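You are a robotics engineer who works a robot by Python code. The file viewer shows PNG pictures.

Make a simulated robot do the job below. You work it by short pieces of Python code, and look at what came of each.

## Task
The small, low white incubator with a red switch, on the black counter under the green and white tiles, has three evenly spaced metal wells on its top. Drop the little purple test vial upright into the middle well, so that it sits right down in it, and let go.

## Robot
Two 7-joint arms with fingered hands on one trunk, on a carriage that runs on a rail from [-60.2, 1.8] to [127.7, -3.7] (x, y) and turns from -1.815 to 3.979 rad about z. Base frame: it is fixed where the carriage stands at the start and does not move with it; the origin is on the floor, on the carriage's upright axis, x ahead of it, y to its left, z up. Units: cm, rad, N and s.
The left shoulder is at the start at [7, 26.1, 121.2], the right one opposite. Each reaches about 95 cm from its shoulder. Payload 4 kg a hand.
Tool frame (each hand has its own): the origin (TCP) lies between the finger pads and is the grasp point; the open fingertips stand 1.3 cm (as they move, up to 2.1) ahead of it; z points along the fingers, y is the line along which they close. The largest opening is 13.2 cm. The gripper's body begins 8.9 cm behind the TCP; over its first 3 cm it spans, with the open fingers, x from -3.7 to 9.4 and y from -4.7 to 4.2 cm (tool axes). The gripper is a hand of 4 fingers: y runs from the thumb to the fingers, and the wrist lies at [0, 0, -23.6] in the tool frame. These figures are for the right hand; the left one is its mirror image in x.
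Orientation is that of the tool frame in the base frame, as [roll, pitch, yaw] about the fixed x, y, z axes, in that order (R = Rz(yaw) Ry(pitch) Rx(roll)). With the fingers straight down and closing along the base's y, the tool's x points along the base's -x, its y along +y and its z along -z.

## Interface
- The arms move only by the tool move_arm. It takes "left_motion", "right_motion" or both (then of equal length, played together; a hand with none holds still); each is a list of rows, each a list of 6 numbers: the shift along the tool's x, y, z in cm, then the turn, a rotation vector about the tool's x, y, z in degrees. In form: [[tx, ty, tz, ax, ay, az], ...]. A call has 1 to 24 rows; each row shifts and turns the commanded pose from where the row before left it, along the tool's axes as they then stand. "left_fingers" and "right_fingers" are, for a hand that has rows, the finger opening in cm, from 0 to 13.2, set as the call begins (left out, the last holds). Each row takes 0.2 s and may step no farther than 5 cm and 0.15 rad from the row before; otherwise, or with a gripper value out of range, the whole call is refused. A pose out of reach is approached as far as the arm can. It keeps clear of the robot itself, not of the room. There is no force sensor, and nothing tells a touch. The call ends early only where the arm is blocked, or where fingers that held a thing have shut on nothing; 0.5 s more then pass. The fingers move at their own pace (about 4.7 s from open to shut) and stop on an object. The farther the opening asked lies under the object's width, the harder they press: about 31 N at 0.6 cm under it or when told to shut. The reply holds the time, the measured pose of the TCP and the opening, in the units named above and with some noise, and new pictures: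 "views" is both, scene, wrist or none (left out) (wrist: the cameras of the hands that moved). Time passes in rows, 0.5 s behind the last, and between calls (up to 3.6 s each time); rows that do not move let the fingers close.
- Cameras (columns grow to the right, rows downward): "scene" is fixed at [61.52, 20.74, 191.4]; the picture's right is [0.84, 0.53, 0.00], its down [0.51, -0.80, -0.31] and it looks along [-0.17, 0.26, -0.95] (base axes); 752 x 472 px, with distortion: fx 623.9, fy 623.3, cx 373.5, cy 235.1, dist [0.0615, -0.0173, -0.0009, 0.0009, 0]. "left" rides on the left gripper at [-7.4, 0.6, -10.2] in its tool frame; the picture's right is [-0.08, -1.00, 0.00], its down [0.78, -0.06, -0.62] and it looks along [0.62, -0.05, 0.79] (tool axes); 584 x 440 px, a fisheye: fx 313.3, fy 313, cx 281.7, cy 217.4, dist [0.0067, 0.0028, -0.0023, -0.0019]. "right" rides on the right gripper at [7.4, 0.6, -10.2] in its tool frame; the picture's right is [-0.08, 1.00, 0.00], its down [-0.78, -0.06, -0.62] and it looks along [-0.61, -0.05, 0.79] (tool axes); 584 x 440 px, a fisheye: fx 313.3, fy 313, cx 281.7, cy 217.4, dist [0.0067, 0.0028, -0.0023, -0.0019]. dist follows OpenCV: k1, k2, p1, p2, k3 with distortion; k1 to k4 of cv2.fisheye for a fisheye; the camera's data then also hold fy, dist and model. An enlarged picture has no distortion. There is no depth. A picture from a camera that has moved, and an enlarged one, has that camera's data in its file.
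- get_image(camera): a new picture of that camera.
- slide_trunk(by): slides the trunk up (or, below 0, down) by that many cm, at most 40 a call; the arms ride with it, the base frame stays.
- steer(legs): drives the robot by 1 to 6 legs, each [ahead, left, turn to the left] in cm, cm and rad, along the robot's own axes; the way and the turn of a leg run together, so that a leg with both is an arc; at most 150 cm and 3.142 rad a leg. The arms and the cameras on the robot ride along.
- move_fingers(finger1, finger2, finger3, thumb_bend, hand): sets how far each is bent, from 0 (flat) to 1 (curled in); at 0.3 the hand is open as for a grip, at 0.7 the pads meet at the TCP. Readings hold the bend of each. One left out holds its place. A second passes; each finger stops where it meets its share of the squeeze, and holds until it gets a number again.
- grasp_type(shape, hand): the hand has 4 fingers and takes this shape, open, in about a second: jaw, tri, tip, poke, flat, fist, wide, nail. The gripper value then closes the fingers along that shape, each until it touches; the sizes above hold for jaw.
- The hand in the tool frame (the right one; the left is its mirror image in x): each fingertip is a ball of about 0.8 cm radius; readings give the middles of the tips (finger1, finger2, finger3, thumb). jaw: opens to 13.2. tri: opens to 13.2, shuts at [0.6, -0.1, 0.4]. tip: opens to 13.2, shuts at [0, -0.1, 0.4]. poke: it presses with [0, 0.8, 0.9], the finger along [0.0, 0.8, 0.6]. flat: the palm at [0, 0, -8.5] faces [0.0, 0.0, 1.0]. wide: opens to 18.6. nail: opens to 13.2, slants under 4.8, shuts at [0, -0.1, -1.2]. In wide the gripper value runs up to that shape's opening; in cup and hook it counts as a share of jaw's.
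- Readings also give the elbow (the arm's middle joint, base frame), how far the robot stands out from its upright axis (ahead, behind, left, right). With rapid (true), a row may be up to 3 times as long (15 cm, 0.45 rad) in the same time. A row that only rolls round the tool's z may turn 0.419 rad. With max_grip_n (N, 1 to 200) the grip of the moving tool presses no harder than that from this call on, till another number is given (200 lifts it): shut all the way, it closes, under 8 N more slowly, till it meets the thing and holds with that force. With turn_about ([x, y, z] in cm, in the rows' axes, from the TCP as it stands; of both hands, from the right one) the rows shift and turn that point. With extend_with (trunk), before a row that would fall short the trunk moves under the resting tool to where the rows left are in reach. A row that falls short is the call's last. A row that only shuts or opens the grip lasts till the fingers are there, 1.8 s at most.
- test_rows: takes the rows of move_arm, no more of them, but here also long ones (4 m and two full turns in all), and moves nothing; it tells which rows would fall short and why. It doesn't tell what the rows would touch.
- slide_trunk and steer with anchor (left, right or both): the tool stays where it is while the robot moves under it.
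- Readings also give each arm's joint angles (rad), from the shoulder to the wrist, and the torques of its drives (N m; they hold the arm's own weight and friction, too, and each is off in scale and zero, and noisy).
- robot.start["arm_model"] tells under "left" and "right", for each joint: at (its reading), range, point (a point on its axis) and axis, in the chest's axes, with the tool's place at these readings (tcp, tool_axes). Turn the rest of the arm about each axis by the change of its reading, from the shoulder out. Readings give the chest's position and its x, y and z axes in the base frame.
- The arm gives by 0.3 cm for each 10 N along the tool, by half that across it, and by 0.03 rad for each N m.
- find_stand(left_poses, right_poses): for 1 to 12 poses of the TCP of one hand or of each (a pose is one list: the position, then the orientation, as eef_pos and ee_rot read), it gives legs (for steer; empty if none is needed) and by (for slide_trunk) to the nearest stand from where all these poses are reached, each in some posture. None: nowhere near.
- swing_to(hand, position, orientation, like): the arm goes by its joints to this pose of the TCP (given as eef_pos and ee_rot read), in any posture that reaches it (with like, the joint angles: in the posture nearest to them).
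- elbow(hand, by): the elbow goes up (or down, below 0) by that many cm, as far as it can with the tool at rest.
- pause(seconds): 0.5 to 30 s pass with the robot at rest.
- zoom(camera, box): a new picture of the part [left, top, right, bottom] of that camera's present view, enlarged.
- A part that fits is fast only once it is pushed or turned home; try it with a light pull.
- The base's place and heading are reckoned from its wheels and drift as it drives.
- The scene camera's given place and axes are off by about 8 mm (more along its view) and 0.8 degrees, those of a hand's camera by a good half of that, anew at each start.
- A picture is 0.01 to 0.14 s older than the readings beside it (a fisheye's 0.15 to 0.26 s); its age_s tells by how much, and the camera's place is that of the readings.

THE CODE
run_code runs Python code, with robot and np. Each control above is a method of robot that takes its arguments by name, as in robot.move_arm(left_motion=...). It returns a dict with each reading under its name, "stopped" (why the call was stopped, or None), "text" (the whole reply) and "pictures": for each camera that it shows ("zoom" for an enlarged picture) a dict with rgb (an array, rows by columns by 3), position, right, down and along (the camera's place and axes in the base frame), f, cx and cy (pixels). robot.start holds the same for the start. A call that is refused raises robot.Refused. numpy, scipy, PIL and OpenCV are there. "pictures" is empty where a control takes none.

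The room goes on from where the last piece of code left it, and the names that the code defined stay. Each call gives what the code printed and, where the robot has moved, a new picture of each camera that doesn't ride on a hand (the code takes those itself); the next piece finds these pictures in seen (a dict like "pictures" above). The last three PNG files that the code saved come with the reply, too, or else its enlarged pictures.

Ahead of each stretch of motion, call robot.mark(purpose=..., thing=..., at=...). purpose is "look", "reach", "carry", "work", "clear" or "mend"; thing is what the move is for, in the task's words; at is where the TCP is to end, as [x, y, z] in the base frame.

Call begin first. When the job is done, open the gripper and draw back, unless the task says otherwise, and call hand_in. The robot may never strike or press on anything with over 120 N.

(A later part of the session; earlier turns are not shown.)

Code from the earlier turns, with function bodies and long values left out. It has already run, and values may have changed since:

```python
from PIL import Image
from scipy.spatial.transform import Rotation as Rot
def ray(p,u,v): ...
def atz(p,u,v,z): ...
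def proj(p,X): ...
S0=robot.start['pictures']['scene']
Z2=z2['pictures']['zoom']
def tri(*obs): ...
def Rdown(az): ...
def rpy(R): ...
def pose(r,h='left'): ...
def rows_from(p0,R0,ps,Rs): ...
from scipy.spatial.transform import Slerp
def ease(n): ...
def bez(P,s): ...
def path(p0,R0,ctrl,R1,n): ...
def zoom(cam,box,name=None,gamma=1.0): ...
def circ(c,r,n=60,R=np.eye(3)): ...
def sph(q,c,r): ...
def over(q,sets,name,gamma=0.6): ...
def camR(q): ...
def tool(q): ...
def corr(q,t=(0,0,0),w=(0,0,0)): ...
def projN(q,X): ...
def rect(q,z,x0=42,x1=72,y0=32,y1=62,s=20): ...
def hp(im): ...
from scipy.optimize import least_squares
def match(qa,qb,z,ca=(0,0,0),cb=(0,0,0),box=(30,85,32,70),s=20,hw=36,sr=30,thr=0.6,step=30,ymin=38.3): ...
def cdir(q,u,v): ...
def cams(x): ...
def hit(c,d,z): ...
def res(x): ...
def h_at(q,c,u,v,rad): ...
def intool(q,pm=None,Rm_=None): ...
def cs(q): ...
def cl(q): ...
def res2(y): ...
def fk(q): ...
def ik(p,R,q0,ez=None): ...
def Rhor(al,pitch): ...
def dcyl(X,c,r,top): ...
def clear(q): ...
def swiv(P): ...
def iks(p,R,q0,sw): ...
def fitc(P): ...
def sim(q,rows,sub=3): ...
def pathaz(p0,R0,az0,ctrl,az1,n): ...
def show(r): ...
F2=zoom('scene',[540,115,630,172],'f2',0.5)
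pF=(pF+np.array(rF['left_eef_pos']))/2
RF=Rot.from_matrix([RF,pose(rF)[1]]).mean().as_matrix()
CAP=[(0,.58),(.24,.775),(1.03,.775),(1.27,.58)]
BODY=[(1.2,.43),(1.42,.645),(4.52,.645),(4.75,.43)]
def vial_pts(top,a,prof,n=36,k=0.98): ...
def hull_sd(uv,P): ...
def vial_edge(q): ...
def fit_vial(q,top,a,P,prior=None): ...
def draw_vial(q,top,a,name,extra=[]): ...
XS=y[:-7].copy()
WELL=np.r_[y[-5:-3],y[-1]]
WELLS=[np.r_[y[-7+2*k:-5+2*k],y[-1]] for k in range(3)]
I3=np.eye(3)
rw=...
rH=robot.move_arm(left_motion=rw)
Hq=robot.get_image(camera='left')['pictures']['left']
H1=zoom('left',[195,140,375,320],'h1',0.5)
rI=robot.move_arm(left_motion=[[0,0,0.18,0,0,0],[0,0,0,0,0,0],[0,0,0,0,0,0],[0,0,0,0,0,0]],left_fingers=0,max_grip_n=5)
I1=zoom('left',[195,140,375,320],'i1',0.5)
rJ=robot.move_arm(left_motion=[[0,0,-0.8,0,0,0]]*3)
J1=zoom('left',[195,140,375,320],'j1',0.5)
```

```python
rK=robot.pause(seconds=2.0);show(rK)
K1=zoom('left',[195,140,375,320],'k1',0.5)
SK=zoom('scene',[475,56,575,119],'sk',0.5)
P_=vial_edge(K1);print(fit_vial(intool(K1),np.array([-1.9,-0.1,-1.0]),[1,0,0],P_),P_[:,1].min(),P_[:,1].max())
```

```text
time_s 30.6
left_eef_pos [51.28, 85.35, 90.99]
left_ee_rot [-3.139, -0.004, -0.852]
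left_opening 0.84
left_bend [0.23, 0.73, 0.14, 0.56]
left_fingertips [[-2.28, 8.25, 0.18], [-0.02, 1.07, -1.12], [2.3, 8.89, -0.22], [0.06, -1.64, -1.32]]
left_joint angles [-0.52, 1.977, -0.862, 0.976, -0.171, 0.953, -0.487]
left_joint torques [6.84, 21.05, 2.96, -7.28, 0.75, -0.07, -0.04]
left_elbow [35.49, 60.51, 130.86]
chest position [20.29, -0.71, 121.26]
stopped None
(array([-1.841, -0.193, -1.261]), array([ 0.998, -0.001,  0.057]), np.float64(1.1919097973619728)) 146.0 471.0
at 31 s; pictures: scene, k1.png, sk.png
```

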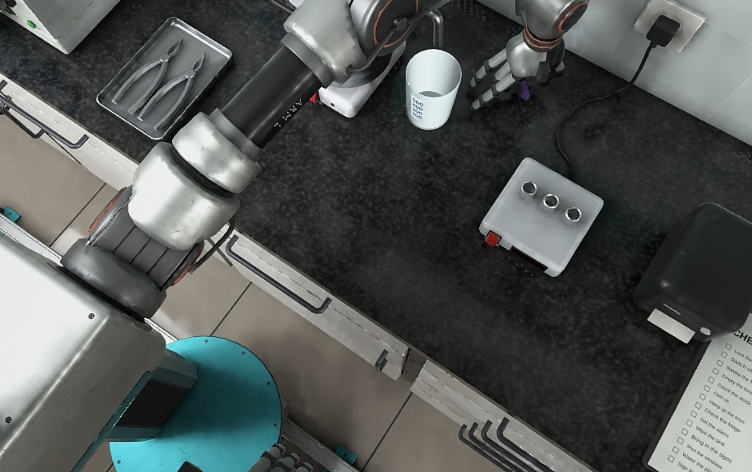

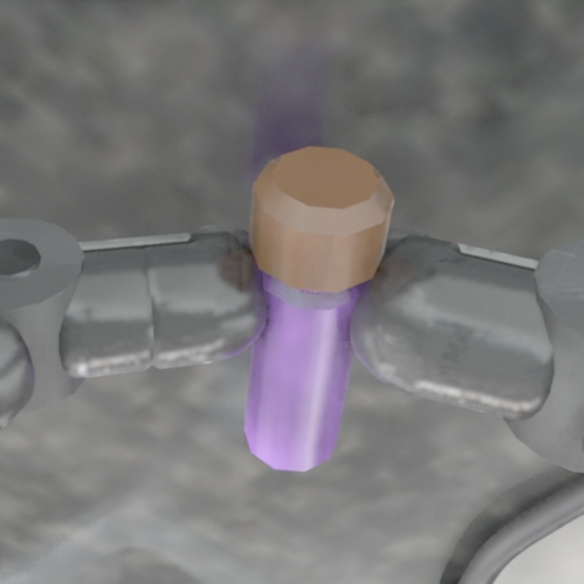

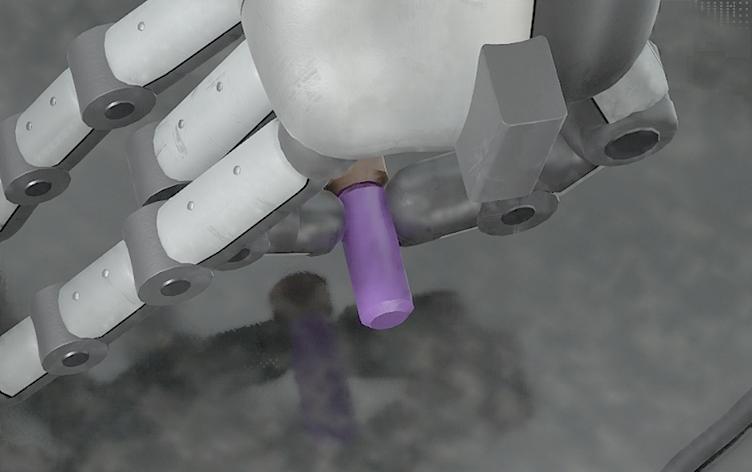

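```python
Kq=robot.get_image(camera='left')['pictures']['left'];pK,RK=tool(Kq);print(pK)
pK=(pK+np.array(rK['left_eef_pos']))/2;RK=Rot.from_matrix([RK,pose(rK)[1],pose(rJ)[1]]).mean().as_matrix()
def totool(q,p,R):
    q=dict(q);M_=R.T@camR(q);q['position']=R.T@(np.array(q['position'])-p);q['right'],q['down'],q['along']=M_.T;return q
sk=totool(cs(SK),pK,RK);sf=totool(cs(F2),pF,RF)
for u in ((533,120),(512,39),(496,198),(360,156)):
    print(u,[atz(sk,*u,z) for z in (-13.8,-12,-10,-8.5)])
print('box corner',tri((sk,480,42),(sf,718,50)),tri((sk,468,203),(sf,679,257)))
print('foot',tri((sk,386,319),(intool(K1),292,441)),[atz(sk,386,319,z) for z in (-1.1,-0.8)])
print('thumb joints',atz(sk,518,214,-2),atz(sk,632,144,-5),'f3 joints',atz(sk,175,287,-5),atz(sk,76,358,-2.3))
draw_vial(sk,np.array([-1.841,-0.193,-1.261]),np.array([.998,0,.057]),'sk')
SK2=zoom('scene',[440,0,620,115],'sk2',0.6)
```

```text
[51.323 85.394 90.912]
(533, 120) [array([  5.568,   0.297, -13.8  ]), array([  4.521,  -0.417, -12.   ]), array([  3.356,  -1.209, -10.   ]), array([ 2.483, -1.804, -8.5  ])]
(512, 39) [array([  3.59 ,   0.277, -13.8  ]), array([  2.501,  -0.437, -12.   ]), array([  1.29,  -1.23, -10.  ]), array([ 0.383, -1.825, -8.5  ])]
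(496, 198) [array([  7.267,   1.489, -13.8  ]), array([  6.254,   0.801, -12.   ]), array([  5.13 ,   0.036, -10.   ]), array([ 4.287, -0.538, -8.5  ])]
(360, 156) [array([  5.851,   4.057, -13.8  ]), array([  4.809,   3.422, -12.   ]), array([  3.651,   2.718, -10.   ]), array([ 2.783,  2.189, -8.5  ])]
box corner (array([  3.613,   1.003, -13.83 ]), [0.04, 0.04]) (array([  5.543,   0.923, -10.678]), [0.01, 0.01])
foot (array([ 2.835, -0.177, -0.956]), [0.08, 0.08]) [array([ 2.914, -0.047, -1.1  ]), array([ 2.754, -0.152, -0.8  ])]
thumb joints [ 1.133 -3.437 -2.   ] [ 1.418 -5.29  -5.   ] f3 joints [ 3.447  5.873 -5.   ] [ 3.443  7.734 -2.3  ]
at 31 s; pictures: sk.png, sk2.png
```

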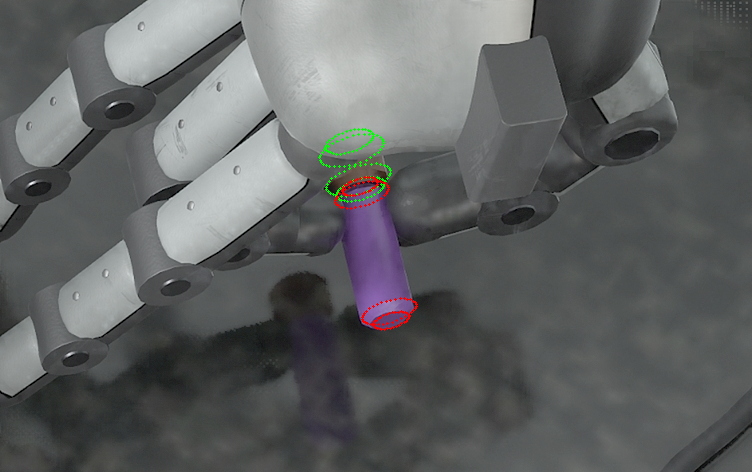

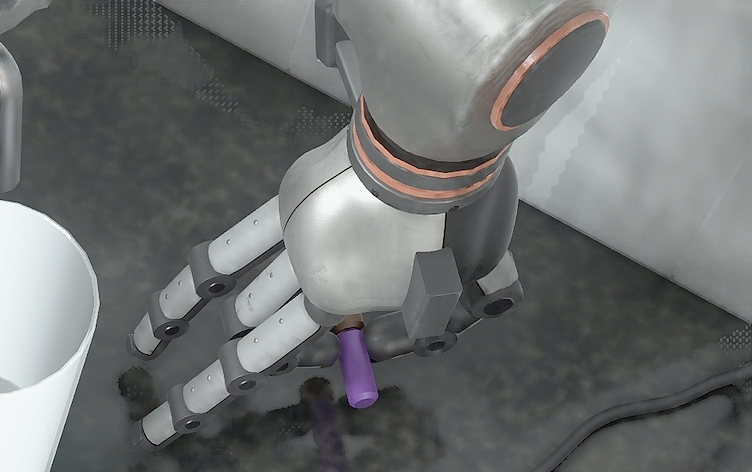

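```python
FOOT=np.array([2.87,-0.19,-0.97]);AXT=np.array([0.9988,0,0.05])
Ri=Rhor(30,2.9);print(Ri@AXT)
tgt=WELL+[0,0,2.2]-Ri@FOOT;print(tgt)
n=24
w=np.r_[0.35,0.6,0.85,np.ones(16),0.85,0.65,0.45,0.3,0.12];sp=np.cumsum(w)/w.sum()
ctrl=[pK,pK+[0.2,0.1,10],[54,86,112],[66,74,112],tgt+[0,0.3,4],tgt]
dense=np.array([bez(ctrl,s) for s in np.linspace(0,1,400)]);L=np.r_[0,np.cumsum(np.linalg.norm(np.diff(dense,axis=0),axis=1))]
ps=np.c_[[np.interp(sp*L[-1],L,dense[:,k]) for k in range(3)]].T
wr=np.r_[0,0,0.15,0.45,0.8,np.ones(15),0.8,0.5,0.2,0.0];sr_=np.cumsum(wr)/wr.sum()
sl=Slerp([0,1],Rot.from_matrix([RK,Ri]));Rs=[sl(min(s,1)).as_matrix() for s in sr_]
rw=rows_from(pK,RK,ps,Rs);print(np.linalg.norm(np.array(rw)[:,:3],axis=1),np.radians(np.linalg.norm(np.array(rw)[:,3:],axis=1)).max())
HP=np.array([[-2.3,8.3,.2],[2.3,8.9,-.2],[2.4,5.9,-5],[-2.3,5.9,-5],[0,-5.3,-5],[0,-3.5,-2],[4.6,.3,-11],[4.6,.3,-13],[-8.4,.6,-11],[2,-.2,-1]])
def dbox(X,lo,hi):
    d=np.maximum(np.array(lo)-X,X-np.array(hi));return np.linalg.norm(np.maximum(d,0),axis=1)+np.minimum(d.max(1),0)
Q=sim(rK['left_joint angles'],rw)
for q in Q[1::2]:
    P,Ax,Rt_=fk(q);pts=P[7]+HP@Rt_.T
    print(P[7].round(1),q.round(2),round(swiv(P)),clear(q),'hand: beaker',(dcyl(pts,[39.15,73.8],4.55,101.2)-1).min().round(1),'inc',(dbox(pts,[58.3,57,89],[73.2,72.2,97.3])-1).min().round(1),'wall',(96.5-pts[:,1]).min().round(1))
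print(robot.test_rows(left_motion=rw)['text'])
```

```text
[-0.001 -0.    -1.   ]
[ 66.621  66.701 102.338]
[0.68  1.165 1.651 1.942 1.942 1.942 1.941 1.941 1.94  1.94  1.94  1.941 1.941 1.941 1.941 1.941 1.941 1.941 1.94  1.648 1.26  0.873 0.582 0.233] 0.12207663638553597
[51.2 85.4 92.8] [-0.48  2.01 -0.9   0.99 -0.17  0.98 -0.49] 22 {'pot': 6.5, 'spout': 5.2, 'beaker': 7.3, 'wall': 4.8, 'top': 9.6} hand: beaker 2.4 inc 11.3 wall 5.2
[51.6 85.3 96.4] [-0.38  2.09 -0.98  1.07 -0.19  0.93 -0.5 ] 21 {'pot': 8.3, 'spout': 7.4, 'beaker': 8.0, 'wall': 6.1, 'top': 13.2} hand: beaker 2.5 inc 11.8 wall 5.6
[ 52.4  84.9 100.1] [-0.24  2.22 -1.04  1.28 -0.29  0.71 -0.54] 20 {'pot': 10.0, 'spout': 8.4, 'beaker': 8.9, 'wall': 9.7, 'top': 16.7} hand: beaker 2.8 inc 11.4 wall 7.2
[ 54.   83.9 103.5] [-0.17  2.34 -1.07  1.47 -0.4   0.48 -0.56] 19 {'pot': 11.3, 'spout': 8.8, 'beaker': 10.2, 'wall': 12.9, 'top': 19.5} hand: beaker 3.6 inc 11.2 wall 9.7
[ 56.   82.1 106.3] [-0.17  2.45 -1.07  1.64 -0.52  0.23 -0.55] 16 {'pot': 11.7, 'spout': 10.2, 'beaker': 11.5, 'wall': 16.1, 'top': 21.2} hand: beaker 5.1 inc 11.0 wall 13.0
[ 58.5  79.7 108. ] [-0.25  2.57 -1.07  1.8  -0.6  -0.07 -0.52] 8 {'pot': 12.5, 'spout': 12.0, 'beaker': 12.5, 'wall': 19.6, 'top': 21.8} hand: beaker 7.1 inc 10.6 wall 14.1
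[ 60.9  76.8 108.7] [-0.42  2.69 -1.09  1.95 -0.58 -0.43 -0.52] -4 {'pot': 13.1, 'spout': 13.9, 'beaker': 13.0, 'wall': 23.1, 'top': 21.0} hand: beaker 9.4 inc 9.1 wall 15.5
[ 63.2  73.7 108.4] [-0.6   2.76 -1.09  2.07 -0.49 -0.81 -0.62] -14 {'pot': 13.3, 'spout': 13.9, 'beaker': 13.3, 'wall': 26.4, 'top': 19.2} hand: beaker 11.7 inc 7.3 wall 17.4
[ 65.1  70.5 107.1] [-0.75  2.76 -1.05  2.15 -0.39 -1.17 -0.77] -19 {'pot': 13.6, 'spout': 13.5, 'beaker': 13.1, 'wall': 29.2, 'top': 16.3} hand: beaker 13.4 inc 5.6 wall 19.5
[ 66.2  67.9 104.9] [-0.92  2.7  -0.98  2.16 -0.34 -1.51 -0.92] -23 {'pot': 13.0, 'spout': 12.9, 'beaker': 9.6, 'wall': 31.0, 'top': 12.7} hand: beaker 14.4 inc 3.9 wall 21.5
[ 66.5  66.9 103.1] [-1.05  2.65 -0.93  2.11 -0.33 -1.7  -1.  ] -26 {'pot': 11.9, 'spout': 11.9, 'beaker': 6.6, 'wall': 31.3, 'top': 10.0} hand: beaker 14.8 inc 1.5 wall 22.2
[ 66.5  66.7 102.3] [-1.08  2.63 -0.91  2.1  -0.32 -1.73 -1.02] -26 {'pot': 11.7, 'spout': 11.7, 'beaker': 5.9, 'wall': 31.3, 'top': 9.0} hand: beaker 14.9 inc 0.9 wall 22.2
every row is in reach
left fingertips at the last pose, as now bent (base frame): [[62.8, 74.0, 104.6], [65.1, 67.2, 102.3], [61.9, 74.3, 100.0], [66.3, 64.8, 102.3]]
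at 31 s; pictures: scene
```

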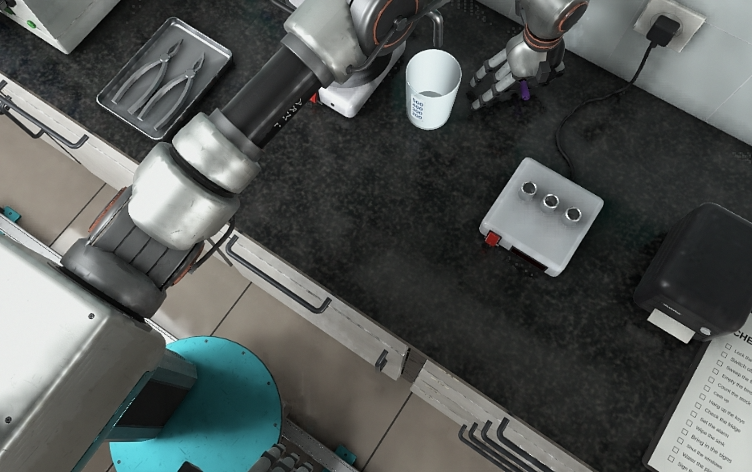

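```python
robot.mark(purpose='carry',thing='purple test vial to the middle well',at=[float(v) for v in tgt])
rL=robot.move_arm(left_motion=rw);show(rL)
Lq=robot.get_image(camera='left')['pictures']['left'];print(tool(Lq),Ri)
Image.fromarray(Lq['rgb']).resize((1168,880),Image.LANCZOS).save('l.png')
L1=zoom('left',[185,175,385,375],'l1',0.7)
SL=zoom('scene',[500,150,610,220],'sl',0.7)
```

```text
time_s 35.8
left_eef_pos [66.77, 66.76, 102.38]
left_ee_rot [3.107, 1.52, -2.644]
left_opening 0.84
left_bend [0.23, 0.73, 0.14, 0.56]
left_fingertips [[-2.28, 8.25, 0.18], [-0.02, 1.07, -1.12], [2.3, 8.89, -0.22], [0.06, -1.64, -1.32]]
left_joint angles [-0.44, 2.086, -0.866, 2.032, -0.693, -1.391, -1.71]
left_joint torques [7.47, 16.67, 3.42, -1.04, -0.03, -1.01, -0.02]
left_elbow [36.21, 59.23, 135.1]
chest position [20.29, -0.72, 121.23]
stopped None
(array([ 66.607,  66.683, 102.225]), array([[-0.046, -0.507,  0.861],
       [-0.025,  0.862,  0.507],
       [-0.999,  0.002, -0.053]])) [[-0.044 -0.5    0.865]
 [-0.025  0.866  0.499]
 [-0.999  0.    -0.051]]
at 36 s; pictures: scene, l.png, l1.png, sl.png
```

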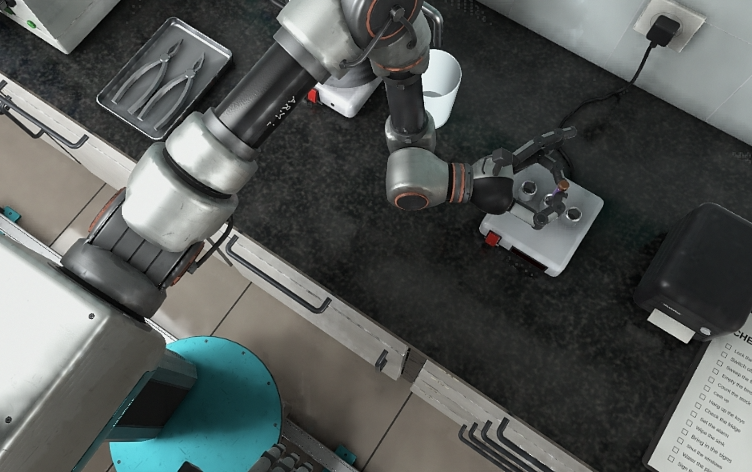

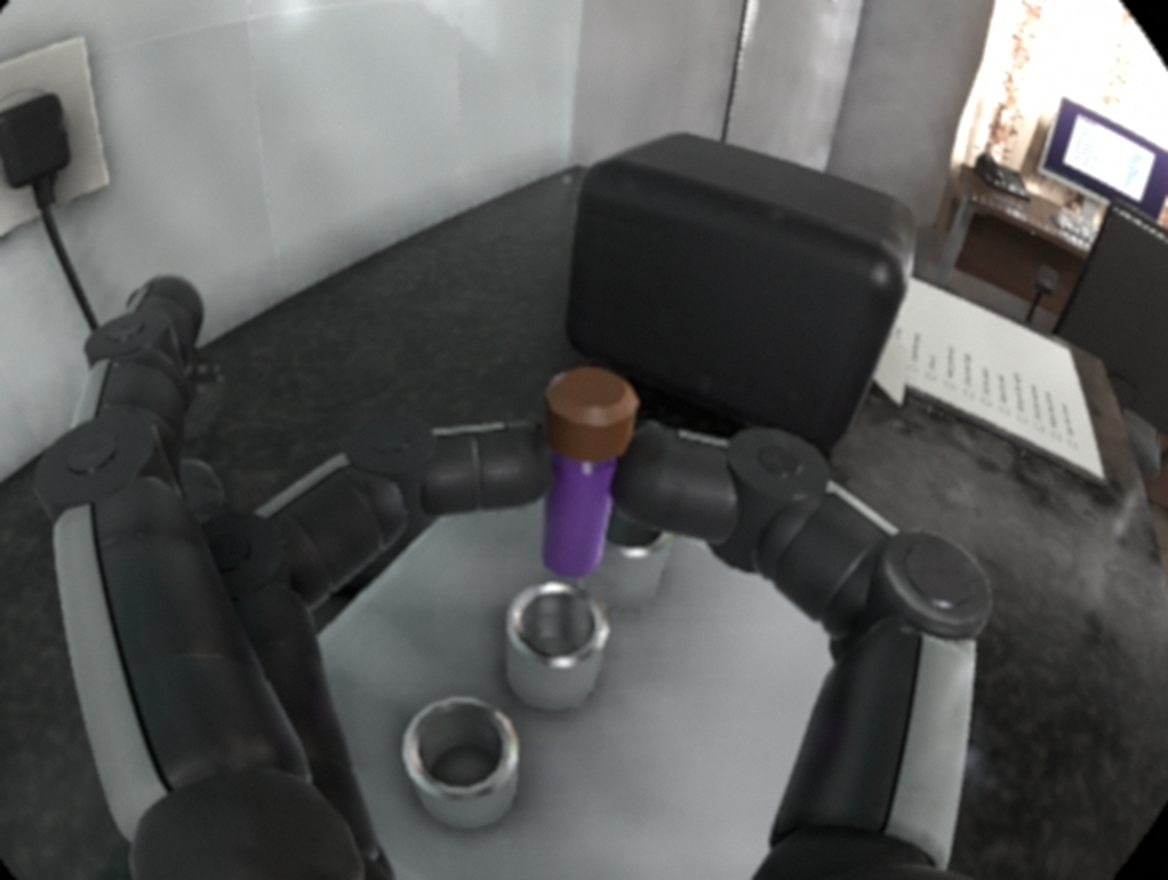

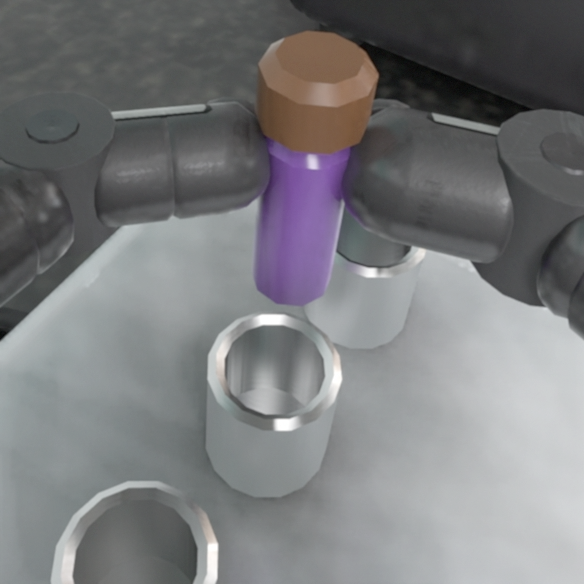

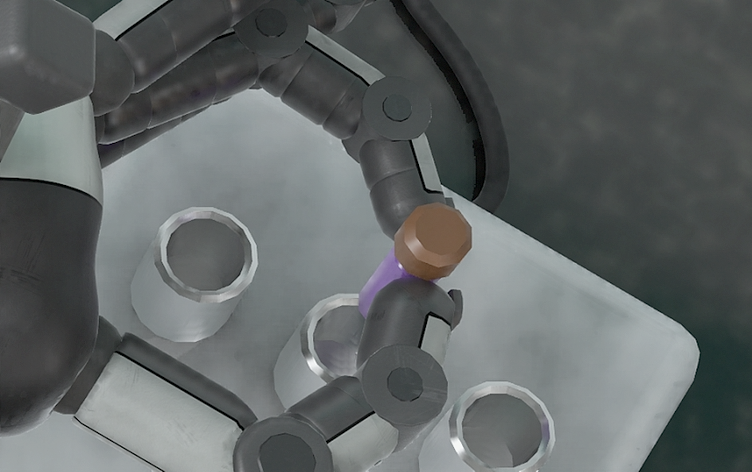

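```python
sl_=cs(SL);l1=cl(L1)
# anchor the hand camera on the rims of the wells
rim_mid=np.array([(207,370),(342,372),(275,313),(275,431)],float);rim_left=np.array([(53,565),(218,558),(138,481)],float)
def f(t):
    q=dict(l1);q['position']=l1['position']+t
    return np.r_[hull_sd(projN(q,circ(WELLS[1]-[0,0,.08],1.235,72)),rim_mid),hull_sd(projN(q,circ(WELLS[0]-[0,0,.08],1.235,72)),rim_left),t/0.1]
s=least_squares(f,np.zeros(3));print(s.x,s.fun);l1['position']=l1['position']+s.x
Tt,e=tri((l1,319,57),(sl_,437,233));print('top',Tt,e,Tt-WELL)
PL=vial_edge(L1);PL=PL[(PL[:,1]<125)|(PL[:,1]>215)]
PS=np.array([(359,300),(361,292),(372,276),(384,260),(361,312)],float)
def f(v):
    a=np.r_[v[3:5],-1];a/=np.linalg.norm(a);t=v[:3]
    r1=np.minimum(hull_sd(projN(l1,vial_pts(t,a,CAP)),PL),hull_sd(projN(l1,vial_pts(t,a,BODY)),PL))+.5
    return np.r_[r1*0.15,hull_sd(projN(sl_,vial_pts(t,a,BODY)),PS),proj(sl_,t)-[437,233],proj(l1,t)-[319,57]]
s=least_squares(f,np.r_[Tt,0,0],loss='soft_l1');t=s.x[:3];a=np.r_[s.x[3:5],-1];a/=np.linalg.norm(a);ft=t+4.75*a;print(t-WELL,a,ft-WELL,s.fun[-9:])
ex=[circ(WELL,.92),circ(np.r_[ft[:2],WELL[2]],.645),circ(WELL-[0,0,2.5],1.24)]
draw_vial(l1,t,a,'l1',ex);draw_vial(sl_,t,a,'sl',ex)
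pL,RL=tool(Lq)
for v in ([5.57,-.35,-10.7],[5.57,1,-10.7],[5.57,1,-13.8],[3.45,5.9,-5],[3.7,2.7,-9.5],[1.15,-3.4,-2],[1.45,-5.3,-5]):print(v,pL+RL@np.array(v))
C=cams(XS);print([hit(C['S'],cdir(Z2,*u),94.5) for u in ((300,58),(230,165),(168,262))])
```

```text
[0.227 0.072 0.139] [-0.616  1.182 -1.673 -0.79   0.252 -1.207  0.17   2.269  0.725  1.39 ]
top [ 65.836  65.92  104.302] [0.05, 0.05] [ 0.085 -0.06   6.981]
[ 0.05  -0.062  7.042] [ 0.026  0.01  -1.   ] [ 0.171 -0.016  2.294] [ 0.927  1.643  0.854 -0.67   0.259  0.476 -3.706  2.143  0.149]
[5.57, -0.35, -10.7] [57.318 60.823 97.225]
[5.57, 1, -10.7] [56.633 61.986 97.228]
[5.57, 1, -13.8] [53.965 60.415 97.391]
[3.45, 5.9, -5] [59.151 69.149 99.056]
[3.7, 2.7, -9.5] [56.89  64.105 99.036]
[1.15, -3.4, -2] [ 66.557  62.711 101.174]
[1.45, -5.3, -5] [ 64.925  59.547 101.028]
[array([58.551, 70.831, 94.5  ]), array([58.393, 63.969, 94.5  ]), array([58.314, 57.978, 94.5  ])]
at 36 s; pictures: l1.png, sl.png
```

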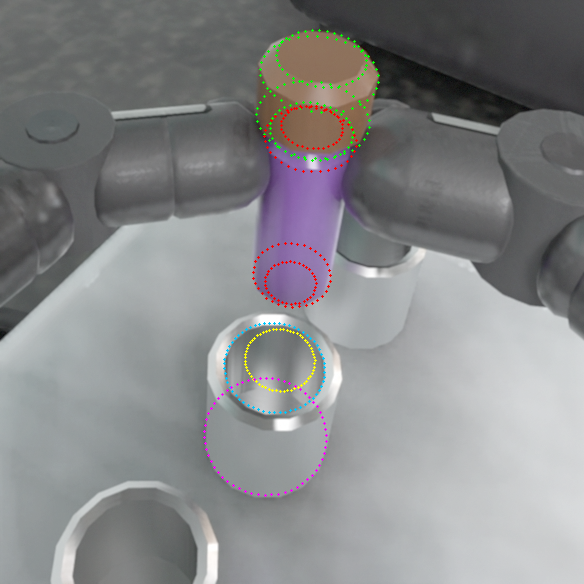

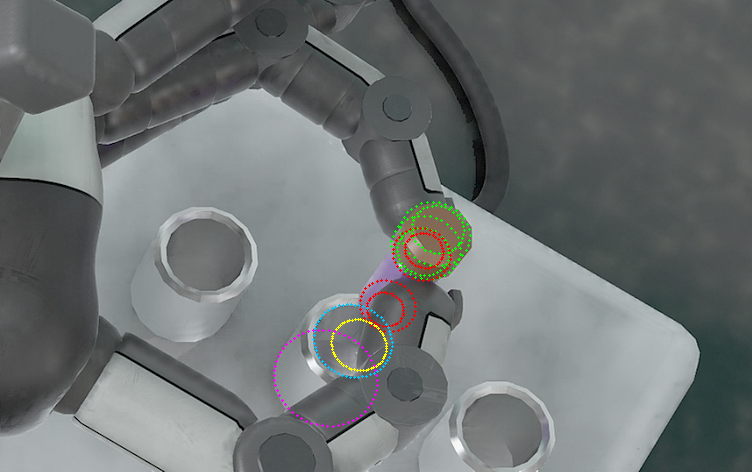

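```python
RL=Rot.from_matrix([tool(Lq)[1],pose(rL)[1],Ri]).mean().as_matrix();pL=(tool(Lq)[0]+np.array(rL['left_eef_pos']))/2
dd=np.array([-0.13,0.03,0])
robot.mark(purpose='carry',thing='purple test vial into the middle well',at=[float(v) for v in pL+dd+[0,0,-3.7]])
rM=robot.move_arm(left_motion=path(pL,RL,[pL+dd+[0,0,-0.9],pL+dd+[0,0,-2],pL+dd+[0,0,-3],pL+dd+[0,0,-3.7]],RL,8));show(rM)
Mq=robot.get_image(camera='left')['pictures']['left'];print(tool(Mq))
M1=zoom('left',[185,175,385,375],'m1',0.7)
SM=zoom('scene',[480,160,610,245],'sm',0.7)
```

```text
time_s 37.6
left_eef_pos [66.54, 66.82, 98.58]
left_ee_rot [3.114, 1.52, -2.638]
left_opening 0.84
left_bend [0.23, 0.73, 0.14, 0.56]
left_fingertips [[-2.28, 8.25, 0.18], [-0.02, 1.07, -1.12], [2.3, 8.89, -0.22], [0.06, -1.64, -1.32]]
left_joint angles [-0.51, 1.963, -0.784, 1.962, -0.73, -1.395, -1.77]
left_joint torques [6.88, 16.65, 4.34, -0.48, -0.11, -1.01, 0.02]
left_elbow [35.17, 60.48, 130.71]
chest position [20.29, -0.7, 121.23]
stopped None
(array([66.557, 66.92 , 98.522]), array([[-0.044, -0.51 ,  0.859],
       [-0.024,  0.86 ,  0.509],
       [-0.999,  0.001, -0.05 ]]))
at 38 s; pictures: scene, m1.png, sm.png
```

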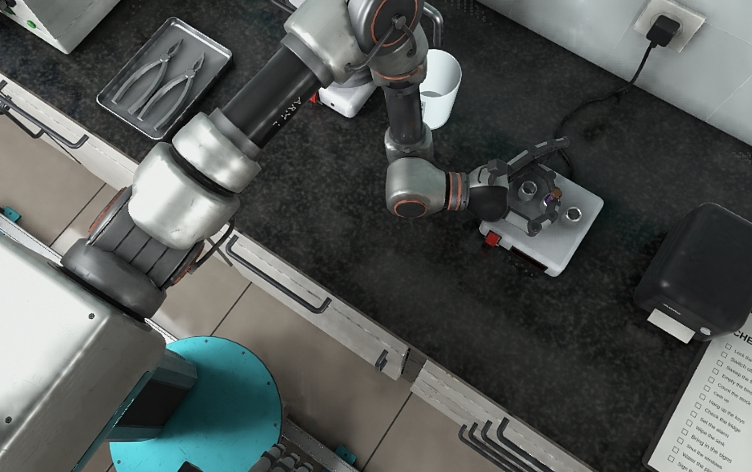

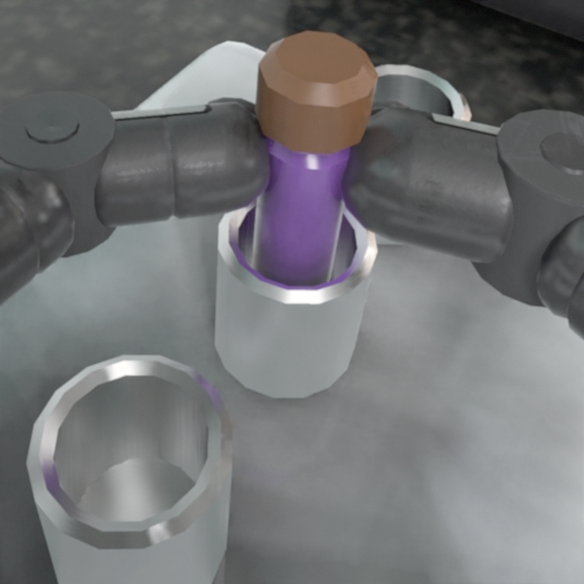

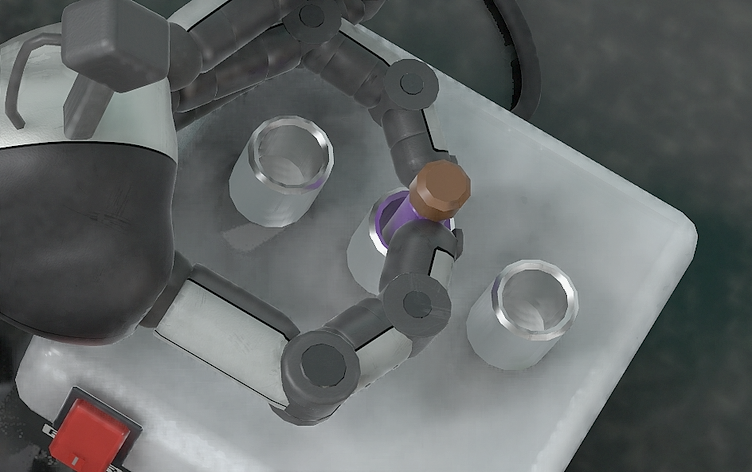

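```python
pM,RM_=pose(rM);end=pM+[-5,-5,12]
robot.mark(purpose='clear',thing='purple test vial',at=[float(v) for v in end])
rN=robot.move_arm(left_motion=[[0,0,0,0,0,0]],left_fingers=3.8);show(rN)
N1=zoom('left',[185,175,385,375],'n1',0.7)
SN=zoom('scene',[480,160,610,245],'sn',0.7)
```

```text
time_s 39.2
left_eef_pos [66.54, 66.8, 98.61]
left_ee_rot [3.115, 1.52, -2.637]
left_opening 3.7
left_bend [0.02, 0.63, 0.0, 0.44]
left_fingertips [[-2.29, 10.26, -1.25], [0.02, 2.62, -1.09], [2.28, 10.36, -1.17], [-0.01, -2.97, -1.24]]
left_joint angles [-0.51, 1.965, -0.784, 1.962, -0.73, -1.395, -1.768]
left_joint torques [6.97, 16.37, 4.38, -0.8, -0.07, -1.03, -0.05]
left_elbow [35.17, 60.48, 130.71]
chest position [20.29, -0.71, 121.23]
stopped None
at 39 s; pictures: scene, n1.png, sn.png
```

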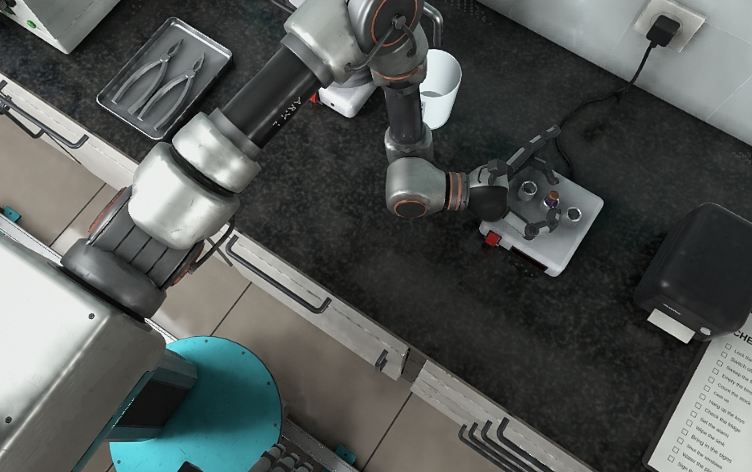

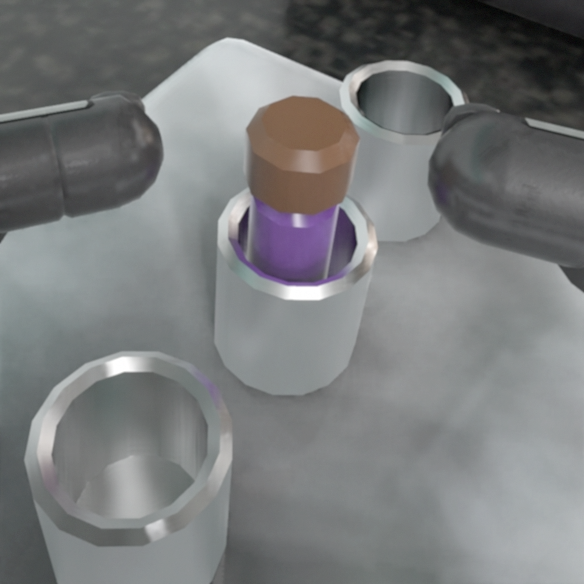

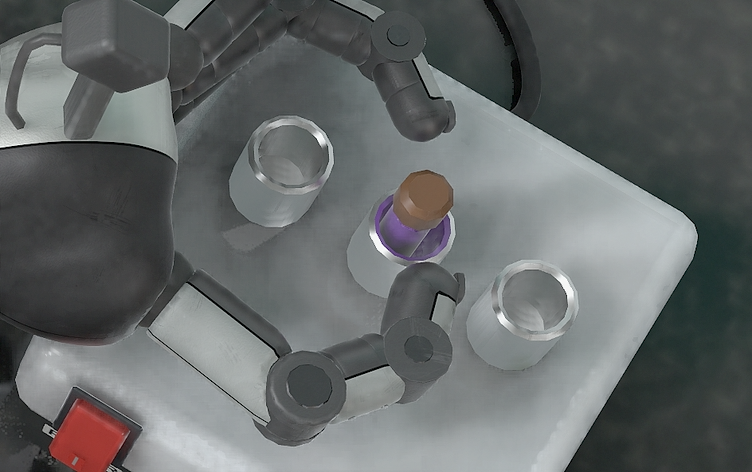

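```python
pN,RN=pose(rN);end=pN+[0,-8,13]
rw=path(pN,RN,[pN+[0,0,7],pN+[0,-1,12],end],RN,9)
Q=sim(rN['left_joint angles'],rw);cl_=[min(clear(q).values()) for q in Q];print(cl_)
t=robot.test_rows(left_motion=rw);print(t['text'])
if min(cl_)>2 and 'every row is in reach' in t['text']:
    robot.mark(purpose='clear',thing='purple test vial',at=[float(v) for v in end])
    rO=robot.move_arm(left_motion=rw,left_fingers=8.0);show(rO)
n1=cl(N1)
rm_=np.array([(216,240),(378,243),(299,300)],float);rl_=np.array([(25,455),(232,440),(135,351),(120,546)],float)
def f(t):
    q=dict(n1);q['position']=n1['position']+t
    return np.r_[hull_sd(projN(q,circ(WELLS[1]-[0,0,.08],1.235,72)),rm_),hull_sd(projN(q,circ(WELLS[0]-[0,0,.08],1.235,72)),rl_),t/0.1]
n1['position']=n1['position']+least_squares(f,np.zeros(3)).x
Tt,e=tri((n1,303,123),(cs(SN),427,193));print('cap top from rim centre',Tt-WELL,e,'foot depth',4.76-(Tt-WELL)[2])
O1=zoom('scene',[465,145,625,285],'o1',0.8)
Oq=robot.get_image(camera='left')['pictures']['left'];Image.fromarray(Oq['rgb']).resize((1168,880),Image.LANCZOS).save('o2.png')
So=robot.get_image(camera='scene')['pictures']['scene']
Image.fromarray(np.vstack([S0['rgb'],So['rgb'],(S0['rgb']//2+So['rgb']//2)])).save('o3.png')
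```

```text
[4.0, 4.0, 4.4, 5.9, 7.9, 10.1, 12.2, 13.8, 14.3]
every row is in reach
left fingertips at the last pose, as now bent (base frame): [[60.4, 67.0, 113.9], [64.2, 60.5, 111.6], [60.2, 67.0, 109.3], [66.8, 55.6, 111.6]]
time_s 41.4
left_eef_pos [66.53, 58.67, 111.66]
left_ee_rot [3.099, 1.517, -2.653]
left_opening 7.99
left_bend [0.0, 0.46, 0.01, 0.46]
left_fingertips [[-2.3, 10.31, -1.22], [0.02, 4.8, 0.38], [2.3, 10.21, -1.18], [0.05, -4.87, 0.31]]
left_joint angles [-0.237, 2.304, -0.911, 2.37, -0.565, -1.424, -1.824]
left_joint torques [6.21, 14.2, 3.7, -0.86, -0.16, -1.02, -0.02]
left_elbow [34.32, 54.47, 143.2]
chest position [20.14, -0.67, 121.24]
stopped None
cap top from rim centre [-0.196  0.016  2.302] [0.03, 0.03] foot depth 2.4577460393661372
at 41 s; pictures: scene, o1.png, o2.png, o3.png
```

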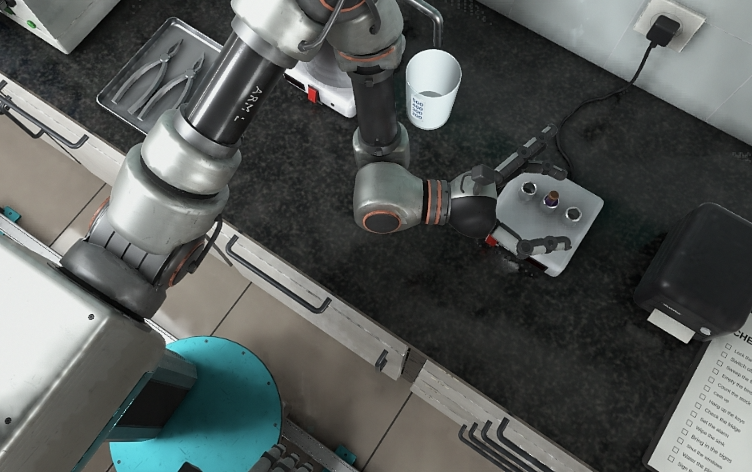

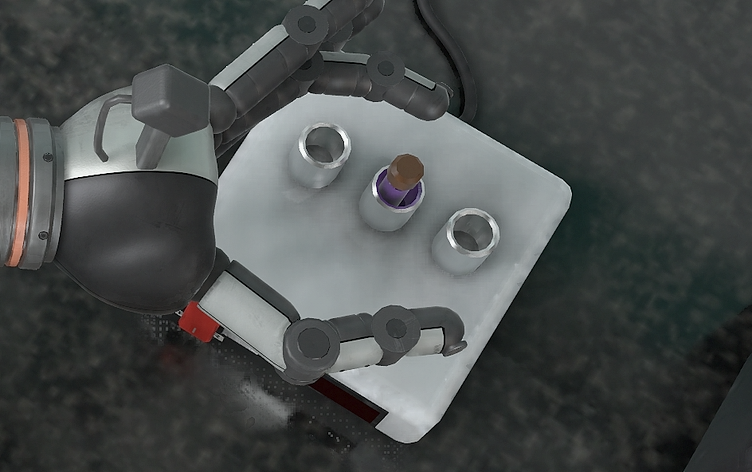

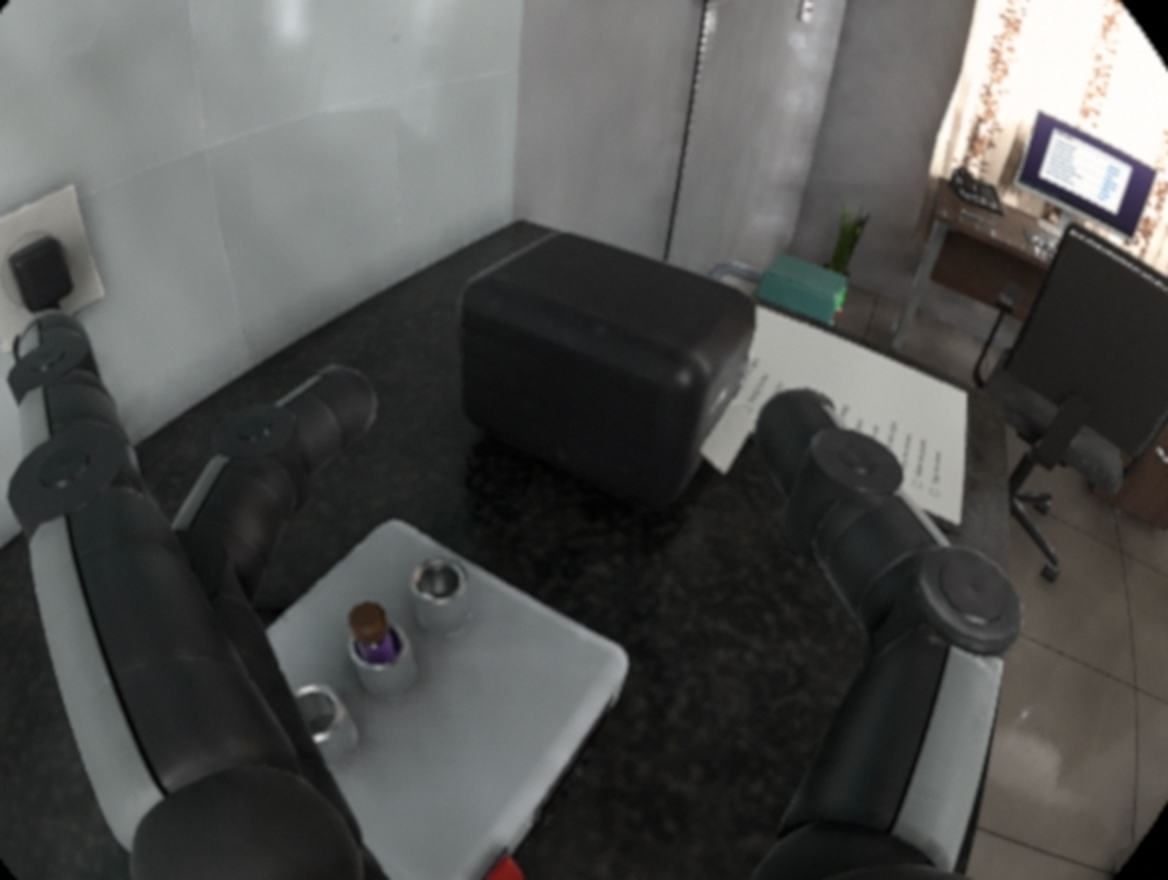

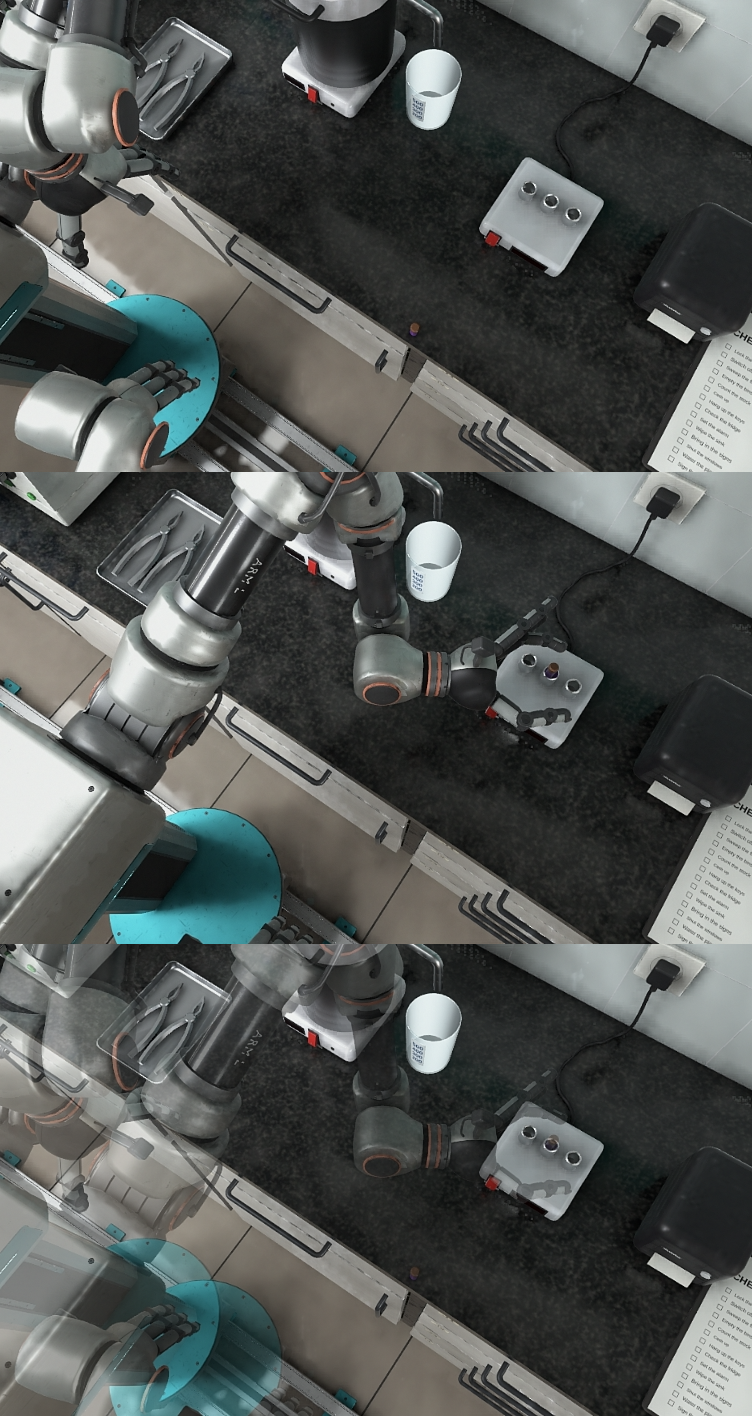

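Request:
hand_in()

```text
Handed in.
```

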